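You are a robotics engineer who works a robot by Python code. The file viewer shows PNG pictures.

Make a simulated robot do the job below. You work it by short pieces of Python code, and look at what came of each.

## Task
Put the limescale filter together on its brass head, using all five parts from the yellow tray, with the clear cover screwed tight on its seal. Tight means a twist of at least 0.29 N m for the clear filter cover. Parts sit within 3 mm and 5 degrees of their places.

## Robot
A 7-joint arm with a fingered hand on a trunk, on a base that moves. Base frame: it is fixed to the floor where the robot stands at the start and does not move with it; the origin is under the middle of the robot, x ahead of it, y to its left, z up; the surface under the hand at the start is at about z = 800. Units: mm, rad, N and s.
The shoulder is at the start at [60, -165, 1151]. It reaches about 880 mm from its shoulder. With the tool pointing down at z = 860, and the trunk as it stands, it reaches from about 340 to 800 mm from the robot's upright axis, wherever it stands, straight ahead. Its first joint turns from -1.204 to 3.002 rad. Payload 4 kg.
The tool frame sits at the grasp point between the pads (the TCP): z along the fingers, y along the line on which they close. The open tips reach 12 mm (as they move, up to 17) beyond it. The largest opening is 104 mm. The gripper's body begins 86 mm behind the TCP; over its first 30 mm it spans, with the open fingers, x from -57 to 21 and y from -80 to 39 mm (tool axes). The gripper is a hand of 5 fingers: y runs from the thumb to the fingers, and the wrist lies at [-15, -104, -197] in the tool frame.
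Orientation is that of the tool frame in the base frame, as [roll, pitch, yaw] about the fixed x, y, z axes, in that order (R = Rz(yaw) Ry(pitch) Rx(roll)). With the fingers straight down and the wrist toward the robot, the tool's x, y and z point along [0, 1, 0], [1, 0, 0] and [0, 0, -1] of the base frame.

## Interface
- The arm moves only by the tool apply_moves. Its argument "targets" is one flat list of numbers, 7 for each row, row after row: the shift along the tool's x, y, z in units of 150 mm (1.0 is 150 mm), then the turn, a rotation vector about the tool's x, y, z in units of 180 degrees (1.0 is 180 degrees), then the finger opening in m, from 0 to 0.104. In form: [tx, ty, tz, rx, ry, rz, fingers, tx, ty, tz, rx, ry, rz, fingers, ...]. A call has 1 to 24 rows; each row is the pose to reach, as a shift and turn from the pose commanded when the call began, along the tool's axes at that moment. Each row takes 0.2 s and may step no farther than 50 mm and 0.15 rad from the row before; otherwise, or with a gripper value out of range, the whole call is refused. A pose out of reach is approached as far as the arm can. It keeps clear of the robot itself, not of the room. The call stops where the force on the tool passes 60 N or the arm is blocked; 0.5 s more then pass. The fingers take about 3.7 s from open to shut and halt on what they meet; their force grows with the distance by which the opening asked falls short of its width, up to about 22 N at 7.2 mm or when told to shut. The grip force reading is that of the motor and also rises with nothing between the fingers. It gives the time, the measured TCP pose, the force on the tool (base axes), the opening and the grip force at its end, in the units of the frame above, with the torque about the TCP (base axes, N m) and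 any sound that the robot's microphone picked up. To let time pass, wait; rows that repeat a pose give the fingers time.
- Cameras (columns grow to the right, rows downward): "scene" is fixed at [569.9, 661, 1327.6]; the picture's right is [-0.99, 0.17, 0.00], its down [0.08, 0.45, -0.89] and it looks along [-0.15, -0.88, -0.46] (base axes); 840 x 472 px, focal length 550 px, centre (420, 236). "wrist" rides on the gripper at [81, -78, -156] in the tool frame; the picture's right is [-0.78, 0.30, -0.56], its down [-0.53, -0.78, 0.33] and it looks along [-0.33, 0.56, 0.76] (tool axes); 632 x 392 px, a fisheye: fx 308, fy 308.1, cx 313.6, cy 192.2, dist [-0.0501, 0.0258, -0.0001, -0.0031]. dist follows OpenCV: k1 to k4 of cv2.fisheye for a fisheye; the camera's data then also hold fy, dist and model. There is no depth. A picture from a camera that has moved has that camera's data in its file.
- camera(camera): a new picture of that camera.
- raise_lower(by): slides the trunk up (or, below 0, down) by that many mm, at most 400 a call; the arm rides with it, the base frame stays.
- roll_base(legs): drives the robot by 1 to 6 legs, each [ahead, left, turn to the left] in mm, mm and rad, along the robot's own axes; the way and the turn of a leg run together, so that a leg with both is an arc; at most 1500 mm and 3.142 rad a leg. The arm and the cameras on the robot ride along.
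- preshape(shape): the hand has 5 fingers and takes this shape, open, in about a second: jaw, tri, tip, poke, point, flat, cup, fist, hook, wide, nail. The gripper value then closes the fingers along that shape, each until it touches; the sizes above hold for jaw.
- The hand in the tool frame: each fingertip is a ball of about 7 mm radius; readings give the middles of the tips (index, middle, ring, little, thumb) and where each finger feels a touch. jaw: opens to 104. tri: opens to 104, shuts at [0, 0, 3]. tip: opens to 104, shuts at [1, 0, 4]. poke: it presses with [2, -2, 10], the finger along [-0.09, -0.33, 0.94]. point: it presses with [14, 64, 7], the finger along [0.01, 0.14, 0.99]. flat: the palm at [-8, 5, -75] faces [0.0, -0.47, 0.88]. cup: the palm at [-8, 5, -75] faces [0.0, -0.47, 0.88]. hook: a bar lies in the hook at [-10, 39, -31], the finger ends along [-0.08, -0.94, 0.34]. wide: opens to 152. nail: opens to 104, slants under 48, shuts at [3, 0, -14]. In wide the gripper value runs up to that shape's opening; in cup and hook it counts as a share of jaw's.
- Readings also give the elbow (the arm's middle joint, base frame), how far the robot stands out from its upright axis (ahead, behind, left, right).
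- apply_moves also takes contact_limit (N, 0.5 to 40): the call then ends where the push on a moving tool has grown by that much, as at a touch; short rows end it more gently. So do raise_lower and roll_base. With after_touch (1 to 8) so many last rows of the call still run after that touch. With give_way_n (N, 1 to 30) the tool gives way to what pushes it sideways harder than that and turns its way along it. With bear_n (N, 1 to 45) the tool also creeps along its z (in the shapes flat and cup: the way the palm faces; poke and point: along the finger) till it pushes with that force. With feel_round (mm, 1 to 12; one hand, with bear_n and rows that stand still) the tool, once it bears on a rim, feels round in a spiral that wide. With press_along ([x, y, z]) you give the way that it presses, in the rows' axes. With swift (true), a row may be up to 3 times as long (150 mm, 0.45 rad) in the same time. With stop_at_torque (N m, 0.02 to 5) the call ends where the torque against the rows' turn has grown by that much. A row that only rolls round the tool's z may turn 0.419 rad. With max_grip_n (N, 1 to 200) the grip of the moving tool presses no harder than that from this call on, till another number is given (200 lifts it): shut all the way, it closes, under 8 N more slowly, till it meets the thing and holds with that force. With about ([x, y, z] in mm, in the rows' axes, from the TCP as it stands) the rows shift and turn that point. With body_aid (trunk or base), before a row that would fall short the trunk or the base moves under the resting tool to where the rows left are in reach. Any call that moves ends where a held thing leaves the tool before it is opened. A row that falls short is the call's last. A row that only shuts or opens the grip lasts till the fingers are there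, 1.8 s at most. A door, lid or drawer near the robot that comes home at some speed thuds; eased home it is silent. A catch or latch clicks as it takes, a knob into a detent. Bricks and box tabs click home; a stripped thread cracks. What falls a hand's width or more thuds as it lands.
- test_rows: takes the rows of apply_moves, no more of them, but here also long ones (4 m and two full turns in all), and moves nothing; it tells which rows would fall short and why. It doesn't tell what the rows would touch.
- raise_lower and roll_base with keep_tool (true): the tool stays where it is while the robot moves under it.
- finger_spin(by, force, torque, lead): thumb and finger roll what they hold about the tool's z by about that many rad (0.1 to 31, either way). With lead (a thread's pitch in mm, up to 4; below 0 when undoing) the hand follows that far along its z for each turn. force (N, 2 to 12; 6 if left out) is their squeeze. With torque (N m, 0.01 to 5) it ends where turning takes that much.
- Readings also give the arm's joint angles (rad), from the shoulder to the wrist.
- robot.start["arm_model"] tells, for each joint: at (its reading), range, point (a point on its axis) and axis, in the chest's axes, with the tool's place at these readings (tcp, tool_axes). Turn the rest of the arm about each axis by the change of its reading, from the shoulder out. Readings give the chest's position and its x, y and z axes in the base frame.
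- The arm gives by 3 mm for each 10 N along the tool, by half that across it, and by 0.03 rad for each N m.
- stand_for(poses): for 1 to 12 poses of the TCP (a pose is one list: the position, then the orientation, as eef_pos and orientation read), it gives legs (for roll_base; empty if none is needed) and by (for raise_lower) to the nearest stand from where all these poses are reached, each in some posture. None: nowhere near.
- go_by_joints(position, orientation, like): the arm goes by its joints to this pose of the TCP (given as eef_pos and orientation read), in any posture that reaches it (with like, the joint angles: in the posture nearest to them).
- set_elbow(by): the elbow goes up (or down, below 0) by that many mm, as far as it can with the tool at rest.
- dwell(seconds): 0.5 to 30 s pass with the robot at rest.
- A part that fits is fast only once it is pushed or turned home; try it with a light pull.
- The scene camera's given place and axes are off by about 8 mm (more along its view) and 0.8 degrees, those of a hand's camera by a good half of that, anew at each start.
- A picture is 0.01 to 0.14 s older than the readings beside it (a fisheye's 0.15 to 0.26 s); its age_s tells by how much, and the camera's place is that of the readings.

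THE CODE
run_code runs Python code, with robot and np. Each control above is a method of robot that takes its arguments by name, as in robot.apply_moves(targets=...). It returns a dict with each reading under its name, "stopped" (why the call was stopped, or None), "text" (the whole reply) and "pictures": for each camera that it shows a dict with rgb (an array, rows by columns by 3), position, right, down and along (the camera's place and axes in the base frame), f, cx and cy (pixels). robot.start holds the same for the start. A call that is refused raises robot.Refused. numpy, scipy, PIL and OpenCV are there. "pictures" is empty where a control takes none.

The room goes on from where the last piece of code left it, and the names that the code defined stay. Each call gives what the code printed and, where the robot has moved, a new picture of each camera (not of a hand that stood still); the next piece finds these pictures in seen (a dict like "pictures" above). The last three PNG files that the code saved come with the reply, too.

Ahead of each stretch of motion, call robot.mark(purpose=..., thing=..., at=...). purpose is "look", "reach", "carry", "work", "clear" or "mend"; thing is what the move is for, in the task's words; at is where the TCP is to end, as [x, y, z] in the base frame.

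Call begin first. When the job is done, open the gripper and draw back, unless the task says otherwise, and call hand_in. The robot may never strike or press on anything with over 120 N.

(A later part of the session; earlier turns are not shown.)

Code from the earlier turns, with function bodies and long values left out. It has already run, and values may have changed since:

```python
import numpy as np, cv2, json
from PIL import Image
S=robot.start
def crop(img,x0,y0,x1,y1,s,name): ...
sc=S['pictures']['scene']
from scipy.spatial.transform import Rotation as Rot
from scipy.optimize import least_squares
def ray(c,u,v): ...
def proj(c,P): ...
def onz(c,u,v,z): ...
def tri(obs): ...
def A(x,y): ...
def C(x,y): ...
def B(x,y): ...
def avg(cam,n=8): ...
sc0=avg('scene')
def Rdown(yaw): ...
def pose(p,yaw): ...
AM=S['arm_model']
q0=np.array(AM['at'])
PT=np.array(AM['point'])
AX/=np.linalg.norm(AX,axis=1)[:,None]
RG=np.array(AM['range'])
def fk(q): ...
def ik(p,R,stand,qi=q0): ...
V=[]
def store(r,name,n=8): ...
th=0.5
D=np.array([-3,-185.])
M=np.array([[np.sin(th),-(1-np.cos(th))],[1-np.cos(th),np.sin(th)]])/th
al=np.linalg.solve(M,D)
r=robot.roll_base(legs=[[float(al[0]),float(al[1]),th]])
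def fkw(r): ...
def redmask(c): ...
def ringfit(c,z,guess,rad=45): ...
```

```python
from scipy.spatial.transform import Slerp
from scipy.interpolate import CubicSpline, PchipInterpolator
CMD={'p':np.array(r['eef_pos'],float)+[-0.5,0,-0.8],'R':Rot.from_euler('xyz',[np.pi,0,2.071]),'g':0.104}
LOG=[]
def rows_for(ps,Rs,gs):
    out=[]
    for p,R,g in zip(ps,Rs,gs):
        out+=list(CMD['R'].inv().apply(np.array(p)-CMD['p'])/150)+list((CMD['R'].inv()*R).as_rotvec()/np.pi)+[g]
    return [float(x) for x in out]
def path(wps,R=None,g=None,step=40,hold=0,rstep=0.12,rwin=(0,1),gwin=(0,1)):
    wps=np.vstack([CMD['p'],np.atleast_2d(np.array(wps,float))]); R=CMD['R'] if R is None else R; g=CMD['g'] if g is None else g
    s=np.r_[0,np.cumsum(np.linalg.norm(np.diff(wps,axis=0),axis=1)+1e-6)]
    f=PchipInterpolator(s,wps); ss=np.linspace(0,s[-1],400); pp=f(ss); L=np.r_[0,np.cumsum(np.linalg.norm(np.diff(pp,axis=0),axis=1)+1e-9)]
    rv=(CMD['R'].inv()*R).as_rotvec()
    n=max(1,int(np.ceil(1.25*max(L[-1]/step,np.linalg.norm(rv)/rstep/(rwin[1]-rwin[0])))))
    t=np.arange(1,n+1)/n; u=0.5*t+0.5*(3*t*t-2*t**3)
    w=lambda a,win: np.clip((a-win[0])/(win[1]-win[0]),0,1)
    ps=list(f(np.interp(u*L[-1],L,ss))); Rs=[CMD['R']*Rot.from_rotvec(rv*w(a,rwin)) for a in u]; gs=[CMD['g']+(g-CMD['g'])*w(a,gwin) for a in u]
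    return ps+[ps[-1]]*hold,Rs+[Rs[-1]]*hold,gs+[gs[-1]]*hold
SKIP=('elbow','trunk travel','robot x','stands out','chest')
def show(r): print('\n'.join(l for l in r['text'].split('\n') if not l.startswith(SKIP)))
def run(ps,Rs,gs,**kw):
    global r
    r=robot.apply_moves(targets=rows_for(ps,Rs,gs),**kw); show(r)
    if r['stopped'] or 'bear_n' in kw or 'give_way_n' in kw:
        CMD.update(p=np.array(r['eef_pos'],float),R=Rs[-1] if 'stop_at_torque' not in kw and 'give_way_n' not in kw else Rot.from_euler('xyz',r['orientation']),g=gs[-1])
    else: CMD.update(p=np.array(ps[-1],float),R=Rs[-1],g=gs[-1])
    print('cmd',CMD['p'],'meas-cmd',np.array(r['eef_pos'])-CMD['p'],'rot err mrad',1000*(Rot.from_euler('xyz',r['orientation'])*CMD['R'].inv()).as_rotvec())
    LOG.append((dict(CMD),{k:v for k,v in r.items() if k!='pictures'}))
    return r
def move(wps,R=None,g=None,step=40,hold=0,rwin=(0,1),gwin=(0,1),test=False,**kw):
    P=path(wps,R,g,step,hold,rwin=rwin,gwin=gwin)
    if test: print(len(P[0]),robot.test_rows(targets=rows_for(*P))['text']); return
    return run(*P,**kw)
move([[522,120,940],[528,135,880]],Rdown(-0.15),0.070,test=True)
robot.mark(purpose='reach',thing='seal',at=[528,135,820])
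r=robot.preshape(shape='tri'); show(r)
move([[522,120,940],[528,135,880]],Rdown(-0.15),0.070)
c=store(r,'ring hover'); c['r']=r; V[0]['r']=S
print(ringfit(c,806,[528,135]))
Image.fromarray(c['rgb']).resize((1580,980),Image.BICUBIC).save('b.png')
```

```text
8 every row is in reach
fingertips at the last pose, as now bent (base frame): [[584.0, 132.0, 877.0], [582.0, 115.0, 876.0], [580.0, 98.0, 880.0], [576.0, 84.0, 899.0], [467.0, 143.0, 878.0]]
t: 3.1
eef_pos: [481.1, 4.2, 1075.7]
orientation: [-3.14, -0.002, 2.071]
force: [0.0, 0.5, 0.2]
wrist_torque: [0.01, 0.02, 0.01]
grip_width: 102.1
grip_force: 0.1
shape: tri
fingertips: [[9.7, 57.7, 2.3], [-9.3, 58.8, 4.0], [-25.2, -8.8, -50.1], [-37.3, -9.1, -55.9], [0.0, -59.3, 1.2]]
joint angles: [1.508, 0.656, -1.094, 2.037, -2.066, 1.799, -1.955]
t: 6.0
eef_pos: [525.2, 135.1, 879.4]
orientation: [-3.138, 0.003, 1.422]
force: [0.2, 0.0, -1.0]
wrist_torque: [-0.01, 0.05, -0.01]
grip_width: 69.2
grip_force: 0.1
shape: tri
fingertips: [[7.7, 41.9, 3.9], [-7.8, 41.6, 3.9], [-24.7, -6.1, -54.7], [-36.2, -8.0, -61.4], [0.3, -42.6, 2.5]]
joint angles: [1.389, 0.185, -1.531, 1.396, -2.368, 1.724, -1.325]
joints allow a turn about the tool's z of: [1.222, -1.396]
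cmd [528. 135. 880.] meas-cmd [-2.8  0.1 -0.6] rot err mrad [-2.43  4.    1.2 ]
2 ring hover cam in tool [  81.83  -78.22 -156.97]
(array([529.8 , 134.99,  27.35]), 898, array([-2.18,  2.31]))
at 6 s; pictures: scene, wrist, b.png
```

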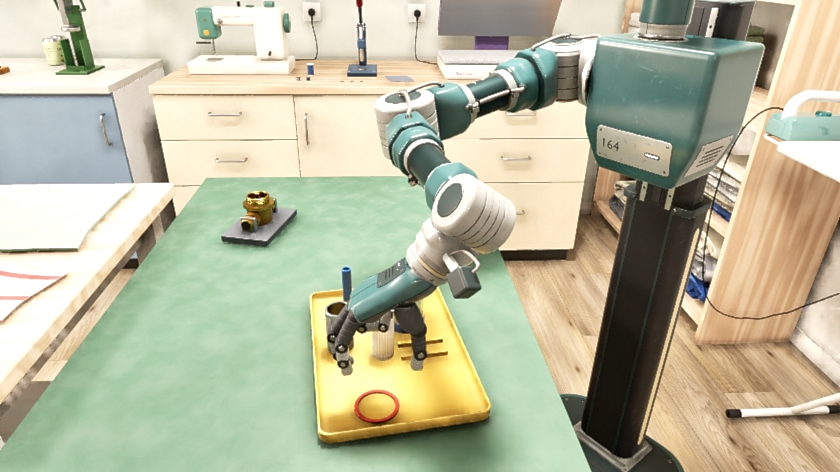

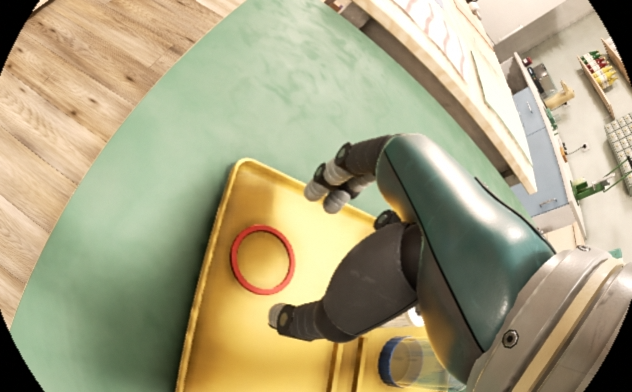

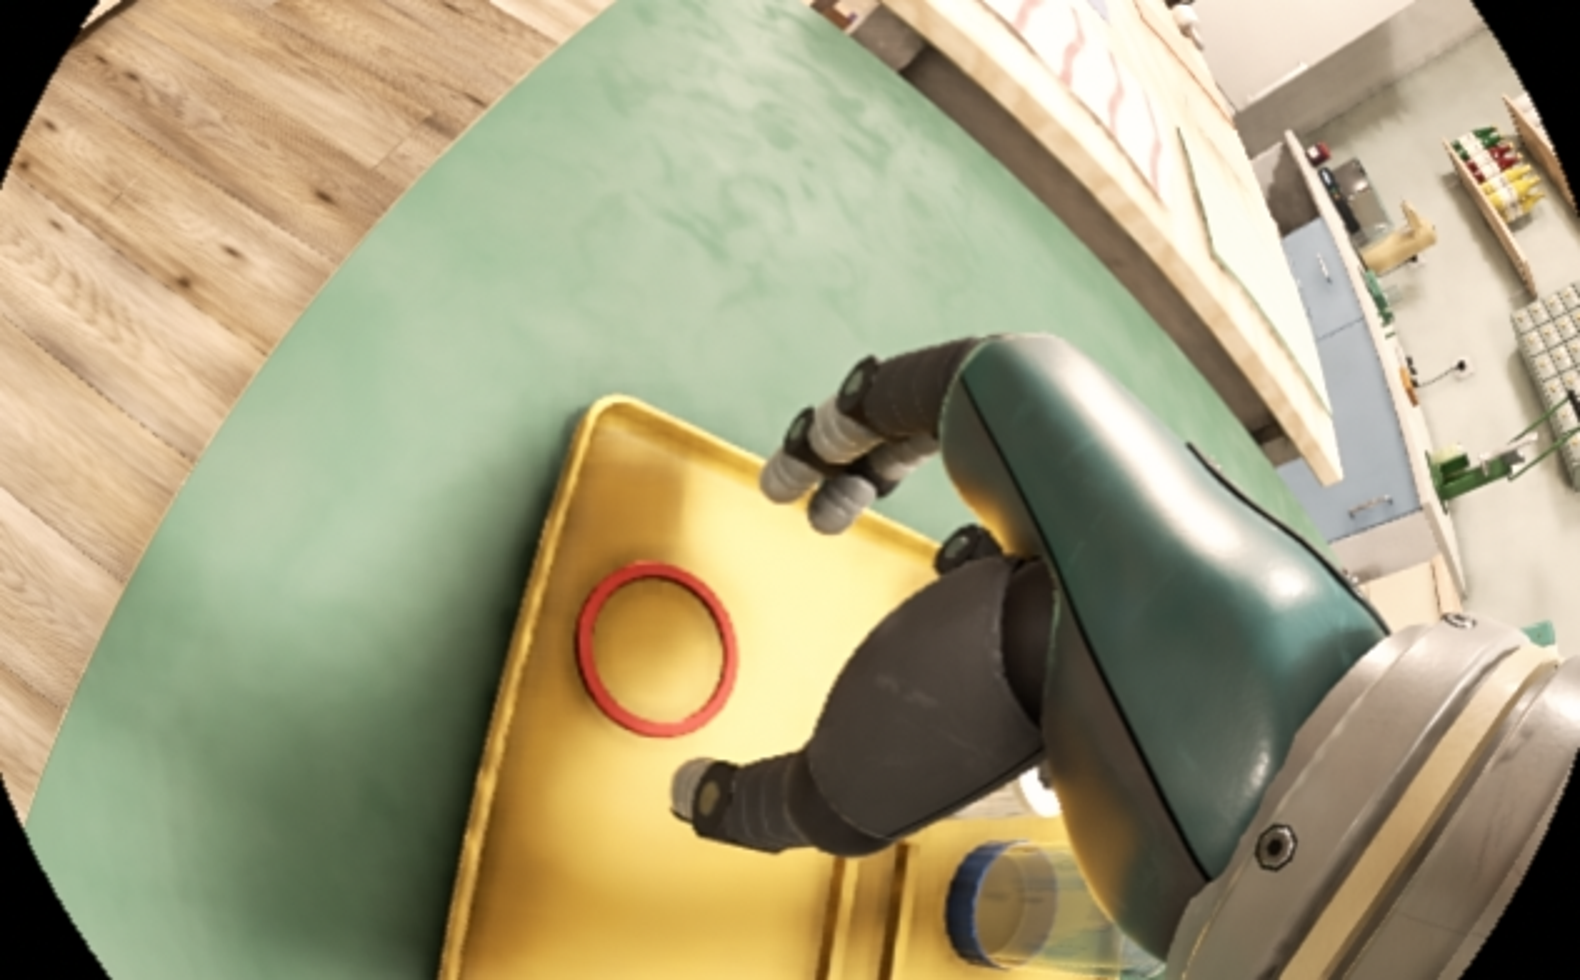

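```python
def sphere_outline(c,P,rad,n=60):
    d=P-c['position'];D=np.linalg.norm(d);d/=D;a=np.cross(d,[0.3,0.2,1]);a/=np.linalg.norm(a);b=np.cross(d,a)
    t=np.linspace(0,2*np.pi,n)[:,None];return P+rad*(np.cos(t)*a+np.sin(t)*b)
def circ(cx,cy,z,rad,n=90):
    t=np.linspace(0,2*np.pi,n);return np.c_[cx+rad*np.cos(t),cy+rad*np.sin(t),np.full(n,z)]
def overlay(c,curves,box,s,name,cols=None,gamma=1):
    x0,y0,x1,y1=box; im=cv2.resize(c['rgb'][y0:y1,x0:x1],None,fx=s,fy=s,interpolation=cv2.INTER_CUBIC)
    if gamma!=1: im=(255*(im/255.)**gamma).astype(np.uint8)
    for i,P in enumerate(curves):
        uv=(proj(c,P)-[x0,y0]+.5)*s-.5
        col=(0,255,255) if cols is None else cols[i]
        for q in uv: cv2.circle(im,(int(round(q[0])),int(round(q[1]))),1,col,-1)
    Image.fromarray(im).save(name)
Tc=np.mean([c['R'].inv().apply(c['position']-c['p']) for c in V]+[[81,-78,-156]]*4,0)
Rc=Rot.concatenate([c['R'].inv()*Rot.from_matrix(np.array([c['right'],c['down'],c['along']]).T) for c in V]).mean()
def mkcam(c,p,R):
    d=dict(c);M=R.as_matrix();d.update(position=np.array(p),right=M[:,0],down=M[:,1],along=M[:,2]);return d
print(Tc)
ct=mkcam(V[2],Tc,Rc)
overlay(ct,[sphere_outline(ct,t,7) for t in V[2]['tips'][[0,1,4]]],(220,150,380,345),6,'a.png')
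ct=mkcam(V[1],Tc,Rc)
overlay(ct,[sphere_outline(ct,t,7) for t in V[1]['tips'][[0,1,2,4]]],(240,140,400,370),5,'b.png')
```

```text
[  81.4   -78.27 -155.85]
at 6 s; pictures: a.png, b.png
```

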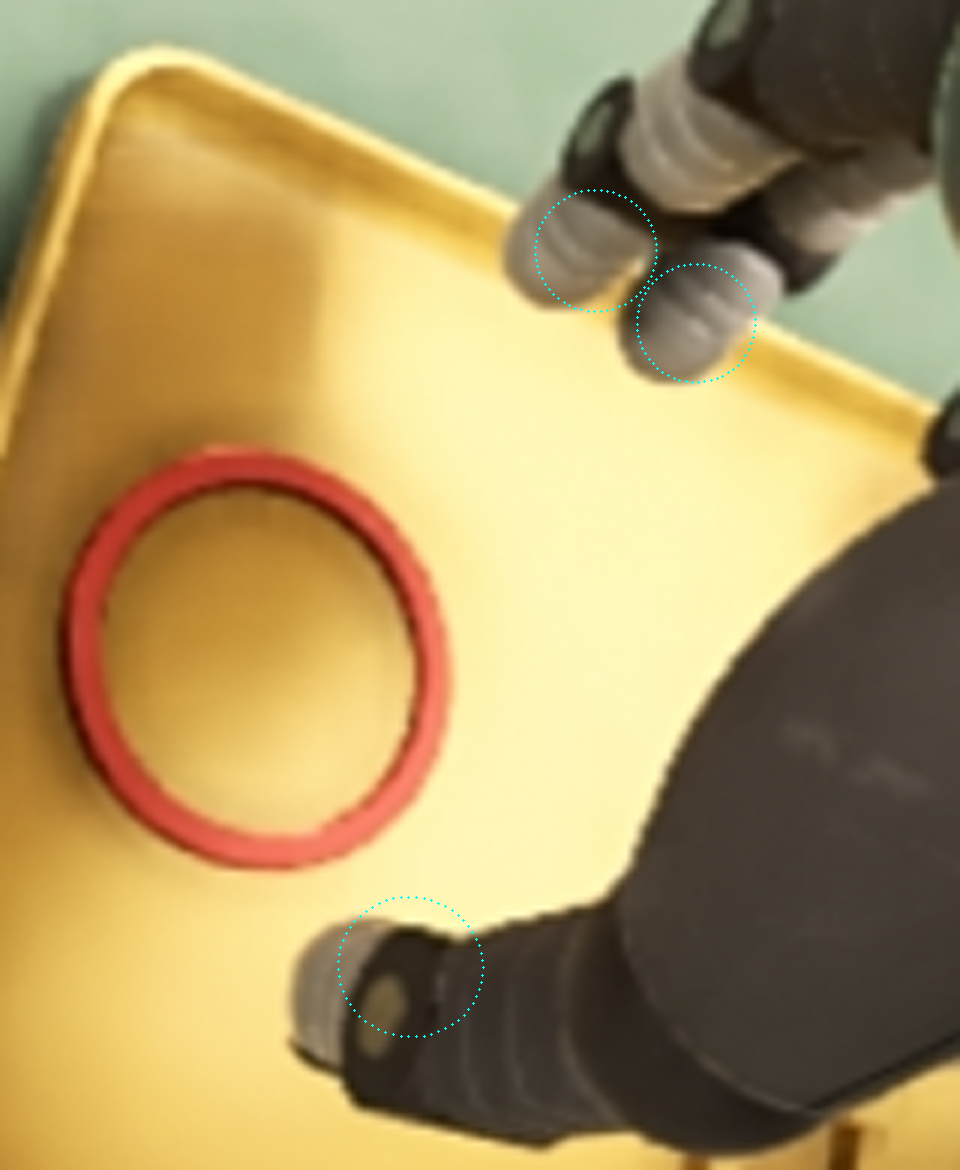

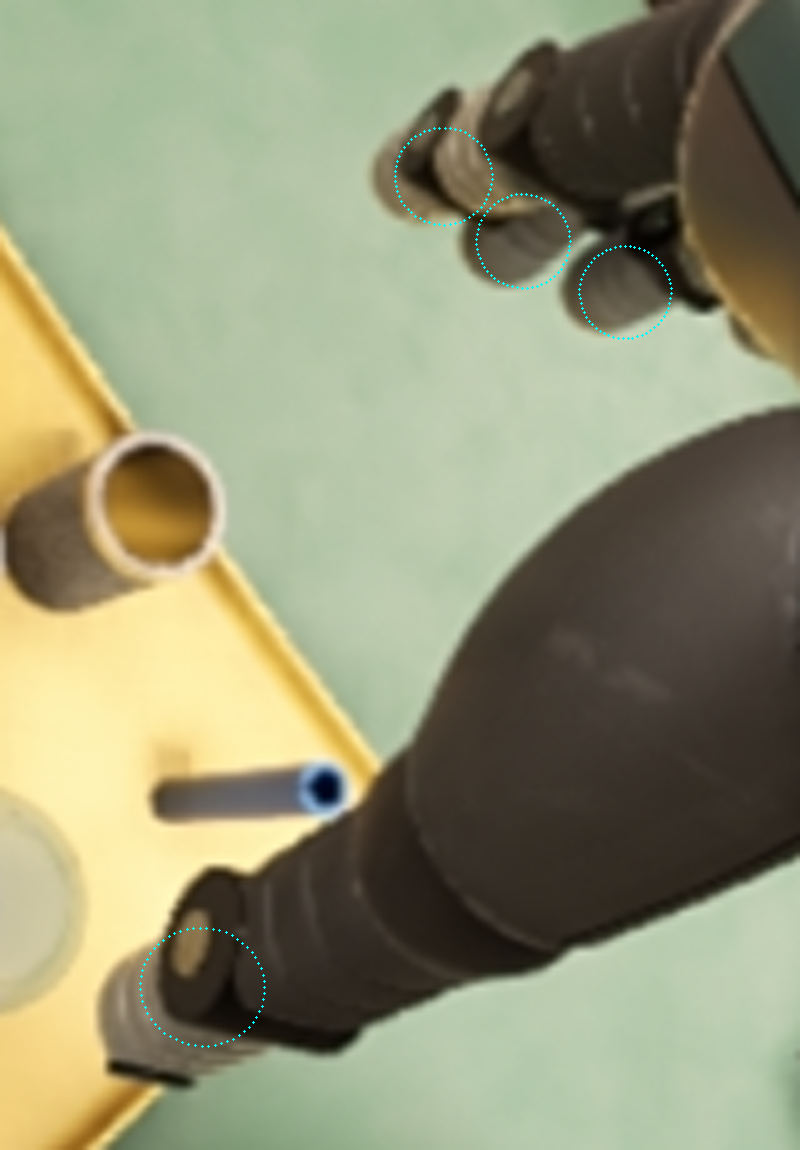

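```python
from scipy.sparse import lil_matrix
def camR(c): return Rot.from_matrix(np.array([c['right'],c['down'],c['along']]).T)
def rays_c(c,uv):
    uv=np.atleast_2d(uv).astype(float);x=(uv[:,0]-c['cx'])/c['f'];y=(uv[:,1]-c['cy'])/c.get('fy',c['f'])
    if c.get('model')=='fisheye':
        td=np.hypot(x,y)+1e-12;k=c['dist'];t=td.copy()
        for _ in range(10): t-=(t*(1+k[0]*t**2+k[1]*t**4+k[2]*t**6+k[3]*t**8)-td)/(1+3*k[0]*t**2+5*k[1]*t**4+7*k[2]*t**6+9*k[3]*t**8)
        return np.c_[x/td*np.sin(t),y/td*np.sin(t),np.cos(t)]
    d=np.c_[x,y,np.ones_like(x)];return d/np.linalg.norm(d,axis=1)[:,None]
HM=np.full((392,632),255,np.uint8)
cv2.fillPoly(HM,[np.array([(300,160),(385,128),(430,128),(545,240),(632,235),(632,392),(450,392),(410,320),(300,365),(252,362),(255,290),(320,270),(295,200)])],0)
yy,xx=np.mgrid[:392,:632]; HM[np.hypot(xx-313.6,yy-192.2)>322]=0
sift=cv2.SIFT_create(contrastThreshold=0.008,edgeThreshold=8)
def feats(c):
    if 'kp' in c: return
    g=cv2.cvtColor(c['rgb'],cv2.COLOR_RGB2GRAY)
    g=cv2.resize(g,None,fx=2,fy=2,interpolation=cv2.INTER_CUBIC)
    k,d=sift.detectAndCompute(g,cv2.resize(HM,None,fx=2,fy=2))
    kp=np.array([a.pt for a in k]);sz=np.array([a.size for a in k]);ok=(sz>3)&(sz<24)
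    c['kp']=((kp-.25+.5)/2-.5)[ok];d=d[ok];c['de']=np.sqrt(d/d.sum(1)[:,None]).astype(np.float32)
def refine(a,b,ua,ub,P,hw=8):
    # affine patch alignment of view b onto view a, started from a plane through P
    ga=a.setdefault('gray',cv2.cvtColor(a['rgb'],cv2.COLOR_RGB2GRAY).astype(np.float32));gb=b.setdefault('gray',cv2.cvtColor(b['rgb'],cv2.COLOR_RGB2GRAY).astype(np.float32))
    d=camR(a).apply(rays_c(a,ua+np.array([[0,0],[1,0],[0,1]])));n=np.array([0,0,1.]) if d[0,2]<-.3 else d[0]
    Q=a['position']+d*(((P-a['position'])@n)/(d@n))[:,None];w=proj(b,Q);J=np.c_[w[1]-w[0],w[2]-w[0]]
    T=cv2.getRectSubPix(ga,(2*hw+1,2*hw+1),tuple(map(float,ua)));m=hw+4
    I=cv2.warpAffine(gb,np.c_[J,ub-J@[m,m]],(2*m+1,2*m+1),flags=cv2.INTER_CUBIC|cv2.WARP_INVERSE_MAP)
    try: cc,W=cv2.findTransformECC(T,I,np.array([[1,0,4],[0,1,4]],np.float32),cv2.MOTION_TRANSLATION,(3,30,1e-4),None,1)
    except cv2.error: return None
    e=W[:,2]-4
    return ub+J@e if cc>0.85 and np.linalg.norm(e)<2 else None
MT={}
def match(i,j):
    if (i,j) in MT: return MT[i,j]
    a,b=V[i],V[j];feats(a);feats(b);out=[];used=set()
    da=camR(a).apply(rays_c(a,a['kp']));db=camR(b).apply(rays_c(b,b['kp']));t=b['position']-a['position'];bl=np.linalg.norm(t);t=t/bl
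    if bl>25:
        n=np.cross(t,da);n/=np.linalg.norm(n,axis=1)[:,None]
        mask=(np.abs(n@db.T)<0.025).astype(np.uint8)
        for m in cv2.BFMatcher().knnMatch(a['de'],b['de'],k=2,mask=mask):
            if len(m)==2 and m[0].distance<0.72*m[1].distance and m[0].distance<0.42:
                ua,ub=a['kp'][m[0].queryIdx],b['kp'][m[0].trainIdx];key=tuple((ua//5).astype(int))
                if key in used: continue
                P,_=tri([(a,*ua),(b,*ub)]);dep=(P-a['position'])@da[m[0].queryIdx]
                if 120<dep<6000 and P[2]>-300:
                    ub=refine(a,b,ua,ub,P)
                    if ub is not None: out.append(np.r_[ua,ub]);used.add(key)
    MT[i,j]=np.array(out).reshape(-1,4);return MT[i,j]
for i in range(3):
    for j in range(i+1,3):
        m=match(i,j);print(i,j,len(m))
im=np.hstack([V[0]['rgb'],V[2]['rgb']]).copy()
for m in MT[0,2]:
    cv2.circle(im,(int(m[0]),int(m[1])),2,(255,0,0),-1);cv2.circle(im,(int(m[2])+632,int(m[3])),2,(255,0,0),-1)
Image.fromarray(im).save('a.png')
```

```text
0 1 119
0 2 127
1 2 46
at 6 s; pictures: a.png
```

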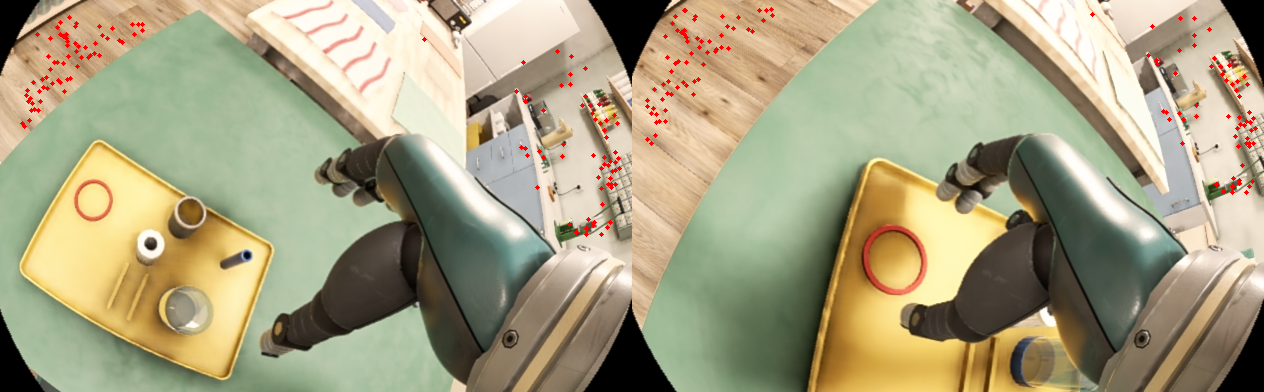

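```python
OBS=[] # (name, view or 's', u, v, sigma px)
def px(box,s,x,y): return (box[0]+(x+.5)/s-.5,box[1]+(y+.5)/s-.5)
for n,a,c0,c1 in [('mesh',(245,295),(722,330),(766,444)),('cart',(463,297),(563,453),(591,476)),('tube',(282,95),(946,501),(899,670))]:
    OBS+=[(n,'s',*px((290,250),5,*a),.4),(n,0,*px((10,130),4,*c0),.4),(n,1,*px((80,130),4,*c1),.4)]
for k,c in [('s',sc0),(0,V[0]),(1,V[1]),(2,V[2])]:
    x=ringfit(c,806,[530,134])[0];OBS.append(('ring',k,*proj(c,[x[0],x[1],806])[0],.4))
TIP=[(V[2]['tips'][0],px((220,150),6,563,250)),(V[2]['tips'][1],px((220,150),6,675,324)),(V[2]['tips'][4],px((220,150),6,366,995)),
     (V[1]['tips'][0],px((240,140),5,421,174)),(V[1]['tips'][1],px((240,140),5,509,238)),(V[1]['tips'][2],px((240,140),5,607,289)),(V[1]['tips'][4],px((240,140),5,164,1013))]
def projc(c,Pc):
    return proj(dict(c,position=np.zeros(3),right=np.array([1.,0,0]),down=np.array([0,1.,0]),along=np.array([0,0,1.])),Pc)
def BA(usetip=1.5,verbose=True):
    global Tm,Rm,PTS,W,scC,TP
    names=sorted({o[0] for o in OBS});n=len(V)
    P0=np.array([tri([(sc0 if o[1]=='s' else V[o[1]],o[2],o[3]) for o in OBS if o[0]==k])[0] for k in names])
    pre=[]
    for (i,j),m in MT.items():
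        if len(m)<6: continue
        z=np.array([tri([(V[i],*q[:2]),(V[j],*q[2:])])[0][2] for q in m])
        Pf=np.array([onz(V[i],*q[:2],0) for q in m]); e=np.linalg.norm(proj(V[j],Pf)-m[:,2:],axis=1)
        da=rays_c(V[i],m[:,:2])
        pre.append((i,j,da,rays_c(V[j],m[:,2:]),(np.abs(z)<70)&(e<4)&(camR(V[i]).apply(da)[:,2]<-.25)))
    Rv=Rot.concatenate([c['R'] for c in V]);pv=np.array([c['p'] for c in V]);Rcv=Rot.concatenate([camR(c) for c in V]);pcv=np.array([c['position'] for c in V]);Rs0=camR(sc0)
    def unpack(x):
        return Tc+x[:3],Rc*Rot.from_rotvec(x[3:6]/1000),Tc+x[6:9],Rc*Rot.from_rotvec(x[9:12]/1000),sc0['position']+x[12:15],Rs0*Rot.from_rotvec(x[15:18]/1000),pv+x[18:18+6*n].reshape(n,6)[:,:3],Rv*Rot.from_rotvec(x[18:18+6*n].reshape(n,6)[:,3:]/1000),P0+x[18+6*n:].reshape(-1,3)
    rob=lambda e: np.sign(e)*np.sqrt(4*np.log1p(e*e/4))
    def f(x,parts=False):
        tm,rm,tn,rn,ps,Rs,p,R,P=unpack(x);d=x[18:18+6*n].reshape(n,6)
        cp=p+R.apply(tm);cR=(R*rm).as_matrix()
        pri=np.r_[x[:3]/3,x[3:6]/6,x[12:15]/8,x[15:18]/12,(tn-[81,-78,-156])/.4,(d/[.7,.7,.7,2,2,2]).ravel(),((p+R.apply(tn)-pcv)/.7).ravel(),((Rcv.inv()*R*rn).as_rotvec()*500).ravel()]
        ep=[np.zeros(0)]
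        for i,j,a,b,fl in pre:
            a=a@cR[i].T;b=b@cR[j].T;t=cp[j]-cp[i];na=np.cross(t,a);nb=np.cross(t,b)
            ep.append(rob(((na*b).sum(1)/np.sqrt((na**2).sum(1)+(nb**2).sum(1)))[~fl]*308/.25)*.6)
            if fl.any():
                Q=cp[i]+a[fl]*(-cp[i][2]/a[fl,2])[:,None]-cp[j];Q/=np.linalg.norm(Q,axis=1)[:,None];ep.append(rob((Q-b[fl]).ravel()*308/.3)*.6)
        ob=[]
        for k,v,u,w,s in OBS:
            X=P[names.index(k)]
            ob.append(((projc(sc0,Rs.inv().apply(X-ps)) if v=='s' else projc(V[v],(X-cp[v])@cR[v]))[0]-[u,w])/s)
        tp=(projc(V[0],rm.inv().apply(np.array([t[0] for t in TIP])-tm))-np.array([t[1] for t in TIP]))
        if parts: return pri,np.concatenate(ep),np.array(ob),tp
        return np.r_[pri,np.concatenate(ep),np.ravel(ob),tp.ravel()/usetip]
    s=least_squares(f,np.zeros(18+6*n+3*len(names)),max_nfev=25,diff_step=None)
    Tm,Rm,tn,rn,ps,Rs,p,R,P=unpack(s.x);sd=np.sqrt(np.diag(np.linalg.inv(s.jac.T@s.jac)))
    PTS=dict(zip(names,P));W=[mkcam(V[i],p[i]+R[i].apply(Tm),R[i]*Rm) for i in range(n)];scC=mkcam(sc0,ps,Rs);TP=[(p[i],R[i]) for i in range(n)]
    pri,ep,ob,tp=f(s.x,True)
    print('mount',s.x[:6],'sd',sd[:6],'\nscene',s.x[12:18])
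    if verbose: print('views',s.x[18:18+6*n].reshape(n,6)[-5:]); print('rms',pri.std().round(2),ep.std().round(2),ob.std().round(2),'tips',tp.ravel())
    for i,k in enumerate(names): print(k,P[i],sd[18+6*n+3*i:21+6*n+3*i])
    for o,e in zip(OBS,ob):
        if np.abs(e).max()>2.2: print('big',o[:2],e)
BA(100);BA(1.5)
for c in W: print(ringfit(c,PTS['ring'][2],[530,134]))
```

```text
mount [-3.87  4.81  0.11 -3.23 -0.19  1.12] sd [1.39 1.42 2.78 3.31 2.58 3.16] 
scene [-2.25  7.32  3.84  2.87  2.14 -4.03]
views [[ 0.17  0.25  0.22 -0.92  1.31  0.92]
 [-0.57  0.06 -1.28  0.14 -1.15 -0.25]
 [-0.11  0.17  0.75  0.27 -1.31 -0.21]]
rms 0.61 0.54 0.32 tips [-0.8   1.46 -2.29  1.34 -0.57 -0.72 -1.39  1.37 -2.52  1.7  -1.17  1.89 -0.56 -0.86]
cart [512.19  25.71 884.36] [1.44 1.41 2.97]
mesh [573.03   2.22 875.83] [1.52 1.43 3.07]
ring [532.53 131.13 807.32] [1.41 1.5  2.89]
tube [557.3  -79.96 892.91] [1.7  1.52 3.49]
mount [-4.46  5.14  2.55 -3.44 -0.57  1.13] sd [0.75 0.79 1.08 3.13 2.46 2.9 ] 
scene [-1.92  6.75  2.96  1.63  2.54 -4.02]
views [[ 0.2   0.37  0.21 -0.9   1.27  0.9 ]
 [-0.65 -0.02 -1.29  0.04 -1.05 -0.24]
 [-0.08  0.15  0.79  0.17 -1.39 -0.2 ]]
rms 0.63 0.54 0.31 tips [ 0.49  0.11 -0.84  0.15  0.5  -0.62 -0.04 -0.1  -1.05  0.4   0.47  0.71  0.42 -0.37]
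cart [512.31  25.31 882.4 ] [0.92 0.8  1.77]
mesh [573.09   1.85 873.83] [1.06 0.86 1.89]
ring [532.65 130.65 805.2 ] [0.88 0.89 1.52]
tube [557.35 -80.19 890.95] [1.25 1.14 2.46]
(array([532.23, 130.57,  26.82]), 331, array([-2.37,  2.17]))
(array([532.67, 130.63,  26.7 ]), 256, array([-2.16,  2.27]))
(array([532.69, 130.73,  27.06]), 898, array([-2.15,  2.3 ]))
at 6 s; pictures: none, as the robot has not moved
```

```python
def sync(k=-1):
    print('sync shift',TP[k][0]-CMD['p'],1000*(TP[k][1]*CMD['R'].inv()).as_rotvec()); CMD.update(p=TP[k][0].copy(),R=TP[k][1])
def look(name,n=8):
    c=store(r,name,n);c['r']={k:v for k,v in r.items() if k!='pictures'};return c
def cal(c):
    # calibrated camera from readings only
    R=Rot.concatenate([c['R'],camR(c)*Rc.inv()]).mean();p=(c['p']+c['position']-R.apply(Tc))/2
    return mkcam(c,p+R.apply(Tm),R*Rm)
def toolcam(c): return mkcam(c,Tm,Rm)
sync()
robot.mark(purpose='reach',thing='seal',at=[532.3,130.7,814])
move([[532.3,130.7,850],[532.3,130.7,821]],Rdown(-0.15),0.070,step=25)
c=look('ring low');print(ringfit(cal(c),805.2,[532,131]))
ct=toolcam(c)
overlay(ct,[sphere_outline(ct,t,7) for t in c['tips'][[0,1,4]]]+[circ(0,0.3,16,27)],(220,150,400,345),5,'a.png')
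```

```text
sync shift [-2.88  0.25  0.19] [-3.78  4.37  1.4 ]
t: 7.3
eef_pos: [534.1, 131.0, 822.6]
orientation: [3.139, -0.005, 1.422]
force: [0.3, 0.1, 0.1]
wrist_torque: [-0.02, 0.02, -0.02]
grip_width: 69.2
grip_force: 0.0
shape: tri
fingertips: [[7.7, 41.9, 3.9], [-7.8, 41.6, 3.9], [-24.7, -6.1, -54.7], [-36.2, -8.0, -61.4], [0.3, -42.6, 2.5]]
joint angles: [1.314, 0.185, -1.593, 1.339, -2.431, 1.616, -1.295]
joints allow a turn about the tool's z of: [1.047, -1.396]
cmd [532.3 130.7 821. ] meas-cmd [1.8 0.3 1.6] rot err mrad [ 4.56 -3.31  1.2 ]
3 ring low cam in tool [  80.29  -78.96 -154.51]
(array([532.37, 129.36,  26.97]), 963, array([-2.24,  2.34]))
at 7 s; pictures: scene, wrist, a.png
```

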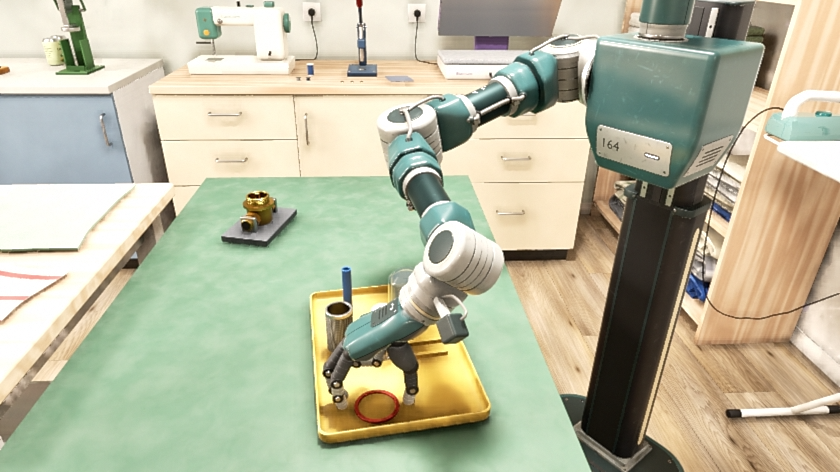

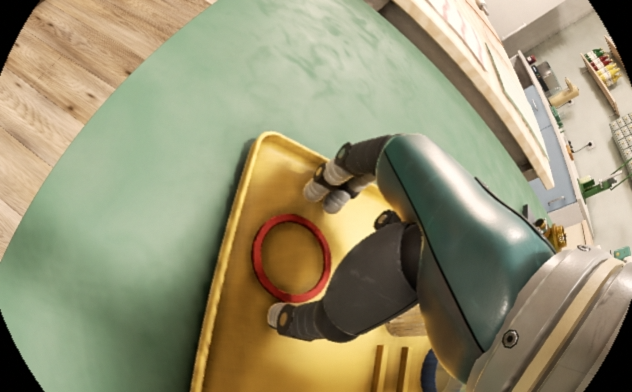

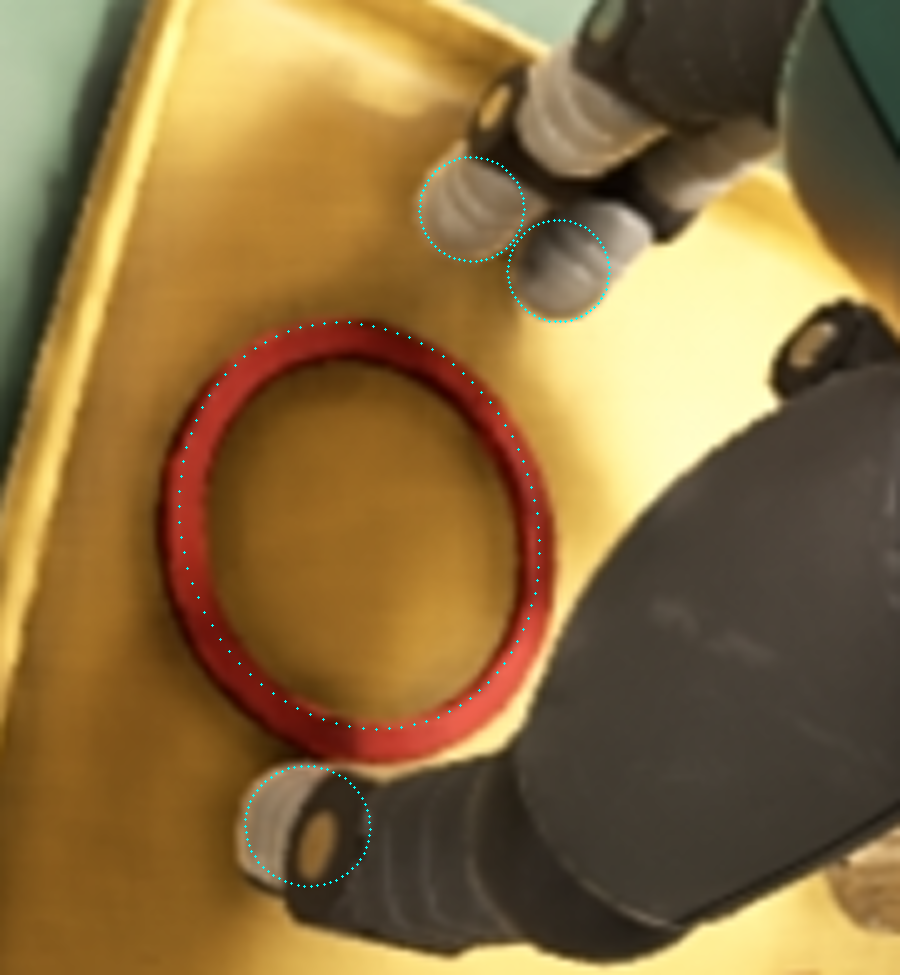

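```python
p=CMD['p']+[-1.5,-0.6,-4]
run([p]*5,[CMD['R']]*5,[0.070]*5,bear_n=3)
p=CMD['p'].copy()
run([p]*3,[CMD['R']]*3,[0.0]*3,bear_n=3,max_grip_n=5)
c=look('ring grip')
ct=toolcam(c)
overlay(ct,[sphere_outline(ct,t,7) for t in c['tips'][[0,1,4]]]+[circ(0,0.3,9,27)],(220,150,400,345),5,'a.png')
```

```text
t: 8.6
eef_pos: [533.1, 130.1, 815.1]
orientation: [3.137, -0.005, 1.423]
force: [-0.2, 0.3, 4.2]
mean force: [-0.03, -0.08, 2.23]
wrist_torque: [-0.07, -0.11, 0.0]
grip_width: 69.3
grip_force: 0.0
shape: tri
fingertips: [[7.7, 41.9, 3.9], [-9.2, 42.4, 3.7], [-24.7, -6.1, -54.7], [-36.2, -8.0, -61.4], [0.3, -42.6, 2.5]]
touch: [-, [-11.8, 42.2, 12.4], -, -, -]
joint angles: [1.306, 0.183, -1.602, 1.335, -2.44, 1.607, -1.286]
joints allow a turn about the tool's z of: [1.047, -1.396]
cmd [533.1 130.1 815.1] meas-cmd [0. 0. 0.] rot err mrad [ 4.26 -5.28  2.19]
t: 10.9
eef_pos: [532.1, 129.7, 815.7]
orientation: [3.141, -0.005, 1.422]
force: [-0.2, -0.2, 4.6]
mean force: [-0.4, -0.13, 3.63]
wrist_torque: [-0.03, 0.07, -0.03]
grip_width: 45.6
grip_force: 4.8
shape: tri
fingertips: [[9.1, 26.8, 2.8], [-8.5, 29.4, 3.8], [-24.7, -6.7, -62.7], [-35.8, -7.4, -67.6], [0.0, -32.6, 3.0]]
touch: [[7.9, 24.7, 9.1], [-5.6, 25.3, 9.8], -, -, [-0.2, -29.6, 8.1]]
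joint angles: [1.307, 0.183, -1.599, 1.333, -2.436, 1.607, -1.288]
joints allow a turn about the tool's z of: [1.047, -1.396]
cmd [532.1 129.7 815.7] meas-cmd [0. 0. 0.] rot err mrad [ 4.86 -1.33  1.2 ]
4 ring grip cam in tool [  81.6   -78.66 -156.14]
at 11 s; pictures: scene, wrist, a.png
```

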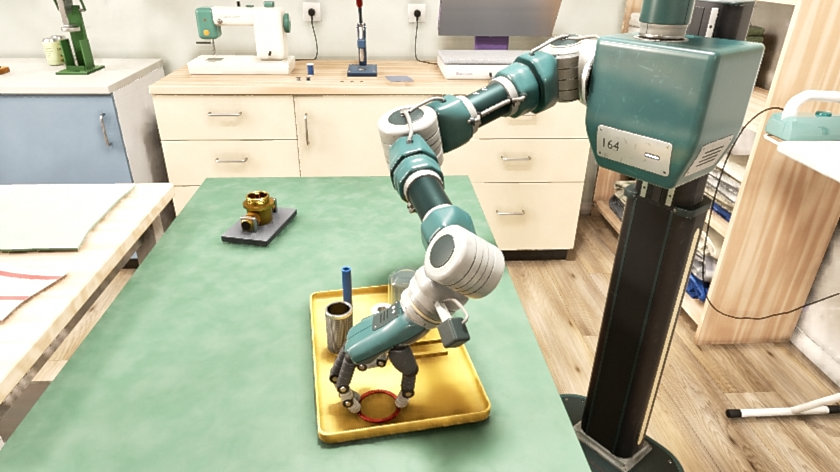

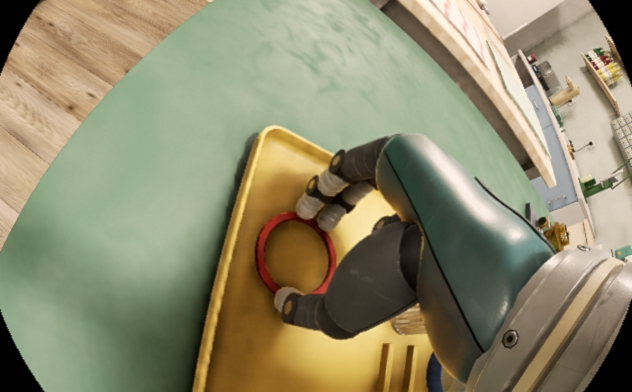

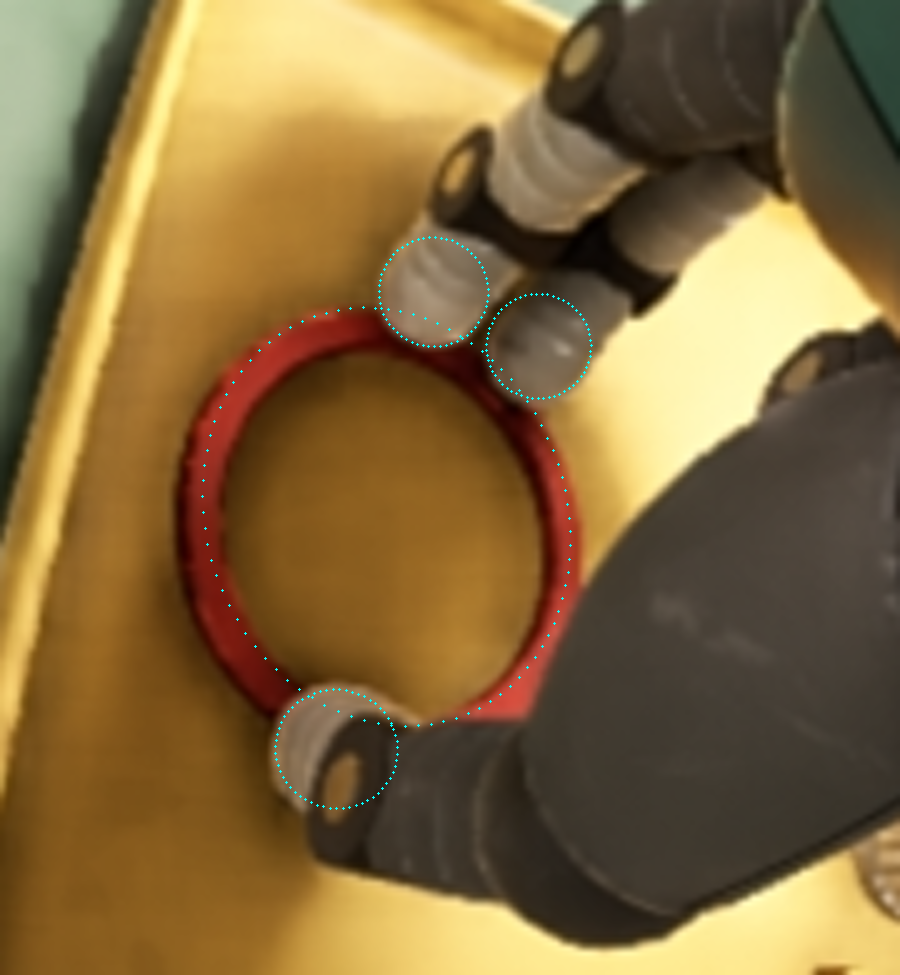

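```python
robot.mark(purpose='mend',thing='seal',at=[532,130,828])
p=CMD['p'].copy()
run([p+[0,0,1],p+[0,0,6],p+[0,0,12]],[CMD['R']]*3,[0.066]*3)
r=robot.preshape(shape='nail'); show(r)
CMD['g']=r['grip_width']/1000
c=look('nail open');print(ringfit(cal(c),805.2,[532,131]))
ct=toolcam(c)
overlay(ct,[sphere_outline(ct,t,7) for t in c['tips'][[0,4]]],(220,130,400,375),5,'a.png')
s1=avg('scene',3);crop(s1['rgb'],310,330,450,440,8,'b.png')
```

```text
t: 13.5
eef_pos: [532.8, 129.4, 827.1]
orientation: [3.139, -0.005, 1.422]
force: [-0.2, 0.2, -1.0]
wrist_torque: [0.0, -0.02, 0.03]
grip_width: 66.4
grip_force: 0.1
shape: tri
fingertips: [[8.6, 39.6, 3.7], [-8.7, 39.7, 3.6], [-25.1, -7.1, -55.6], [-36.0, -9.0, -62.0], [-0.3, -41.5, 3.0]]
joint angles: [1.323, 0.19, -1.593, 1.356, -2.424, 1.627, -1.29]
joints allow a turn about the tool's z of: [1.222, -1.396]
cmd [532.1 129.7 827.7] meas-cmd [ 0.7 -0.3 -0.6] rot err mrad [ 4.56 -3.31  1.2 ]
t: 14.4
eef_pos: [532.8, 129.4, 827.1]
orientation: [3.139, -0.005, 1.422]
force: [0.0, -0.1, 0.2]
wrist_torque: [0.0, 0.0, 0.02]
grip_width: 92.5
grip_force: 0.1
shape: nail
fingertips: [[1.9, 57.8, 2.1], [-10.0, -4.7, -45.1], [-25.1, -7.1, -55.6], [-36.0, -9.0, -62.0], [0.1, -59.2, 1.9]]
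joint angles: [1.323, 0.19, -1.593, 1.356, -2.424, 1.627, -1.29]
5 nail open cam in tool [  82.9   -79.76 -155.69]
(array([531.58, 130.13,  27.05]), 1124, array([-2.27,  2.19]))
at 16 s; pictures: scene, wrist, a.png, b.png
```

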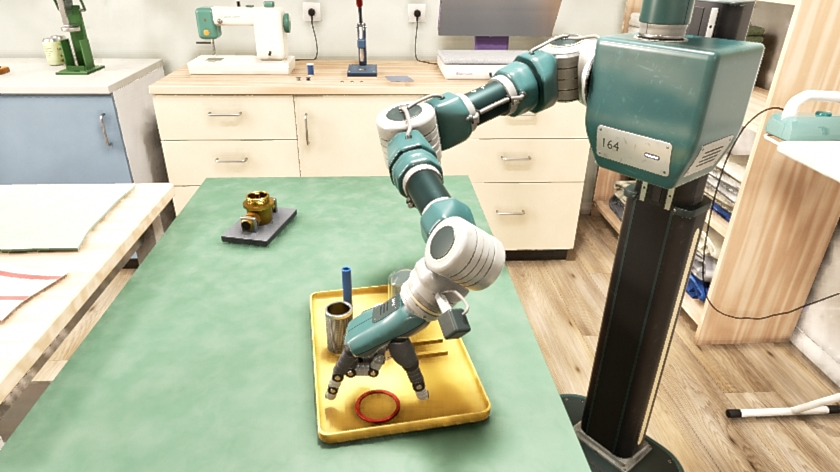

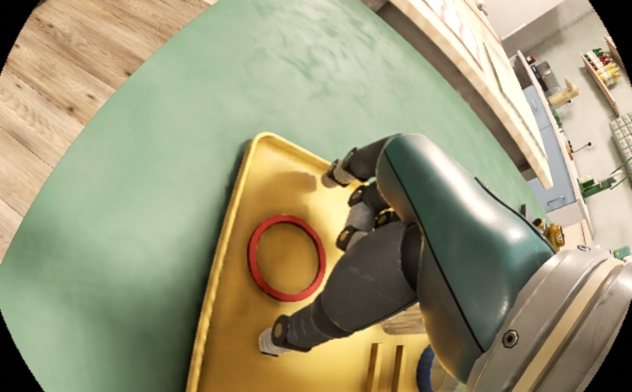

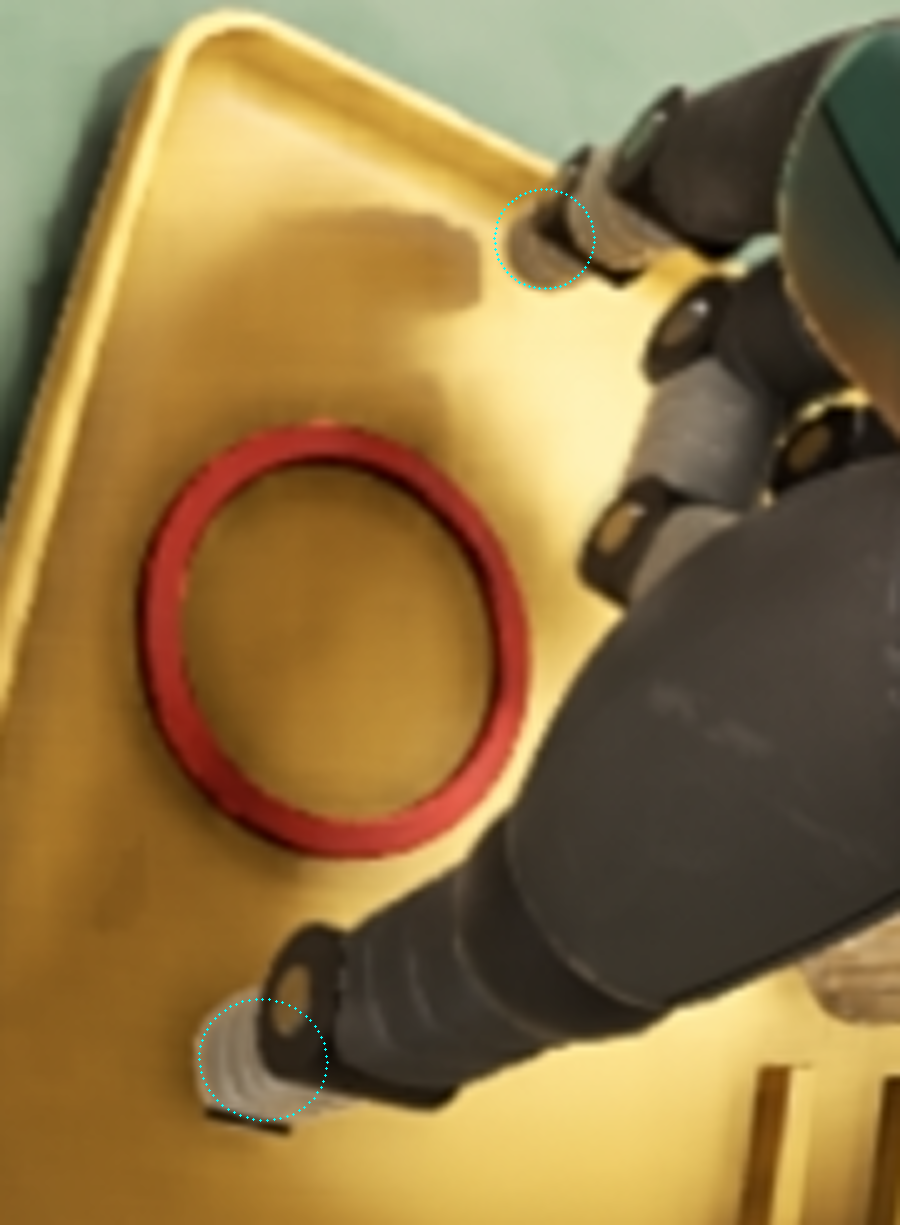

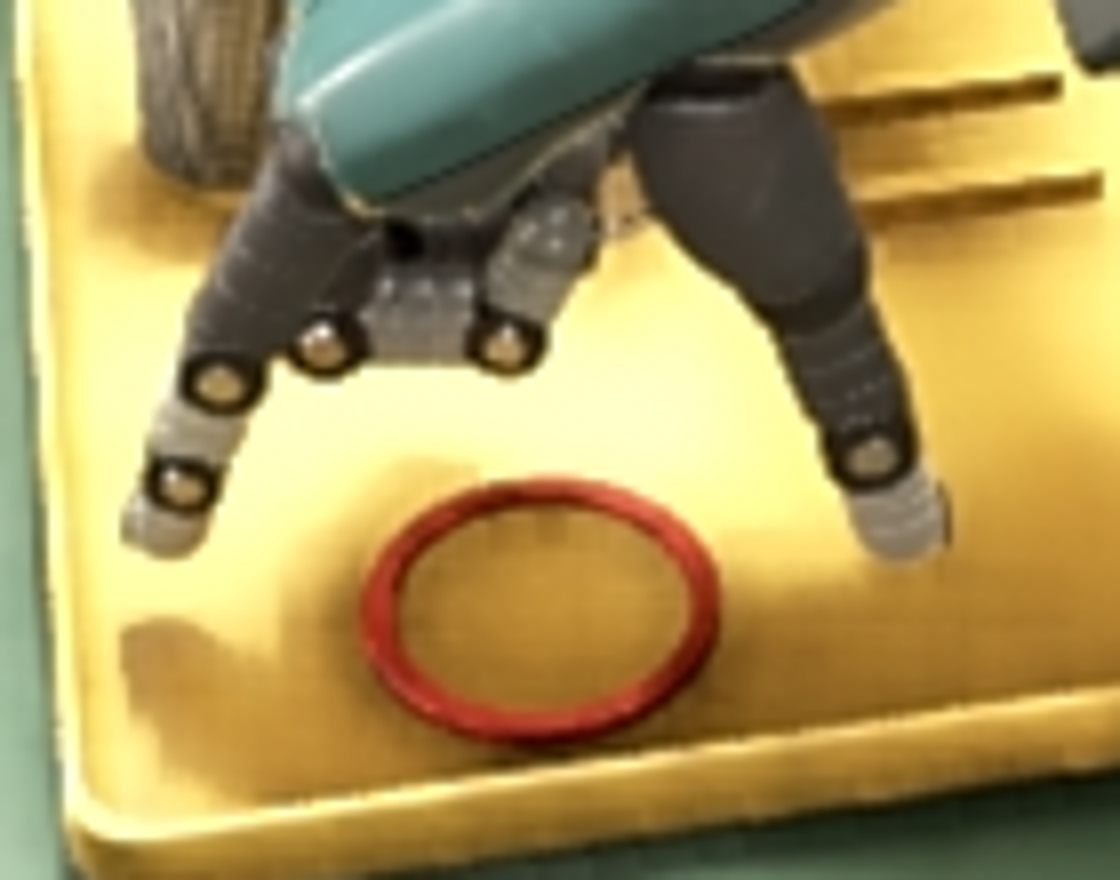

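```python
robot.mark(purpose='reach',thing='seal',at=[531.5,128.5,805])
p=CMD['p']+[-1.2,-1.0,-6]
run([p]*2,[CMD['R']]*2,[0.054]*2)
c=look('nail 54');print(ringfit(cal(c),805.2,[532,131]))
ct=toolcam(c)
overlay(ct,[sphere_outline(ct,t,7) for t in c['tips'][[0,4]]],(220,150,400,345),5,'a.png')
s1=avg('scene',3);crop(s1['rgb'],310,330,450,440,8,'b.png')
```

```text
t: 17.4
eef_pos: [529.9, 128.2, 820.1]
orientation: [3.139, -0.005, 1.422]
force: [0.8, 0.3, 0.3]
wrist_torque: [0.04, -0.02, -0.01]
grip_width: 56.8
grip_force: 0.0
shape: nail
fingertips: [[0.9, 35.6, -7.9], [-8.6, -4.7, -46.1], [-25.1, -7.1, -55.6], [-36.0, -9.0, -62.0], [-0.4, -37.9, -5.9]]
joint angles: [1.314, 0.192, -1.6, 1.356, -2.431, 1.62, -1.281]
joints allow a turn about the tool's z of: [1.222, -1.396]
cmd [530.9 128.7 821.7] meas-cmd [-1.  -0.5 -1.6] rot err mrad [ 4.56 -3.31  1.2 ]
6 nail 54 cam in tool [  81.15  -78.59 -154.9 ]
(array([530.68, 129.66,  26.97]), 1075, array([-2.09,  2.12]))
at 17 s; pictures: scene, wrist, a.png, b.png
```

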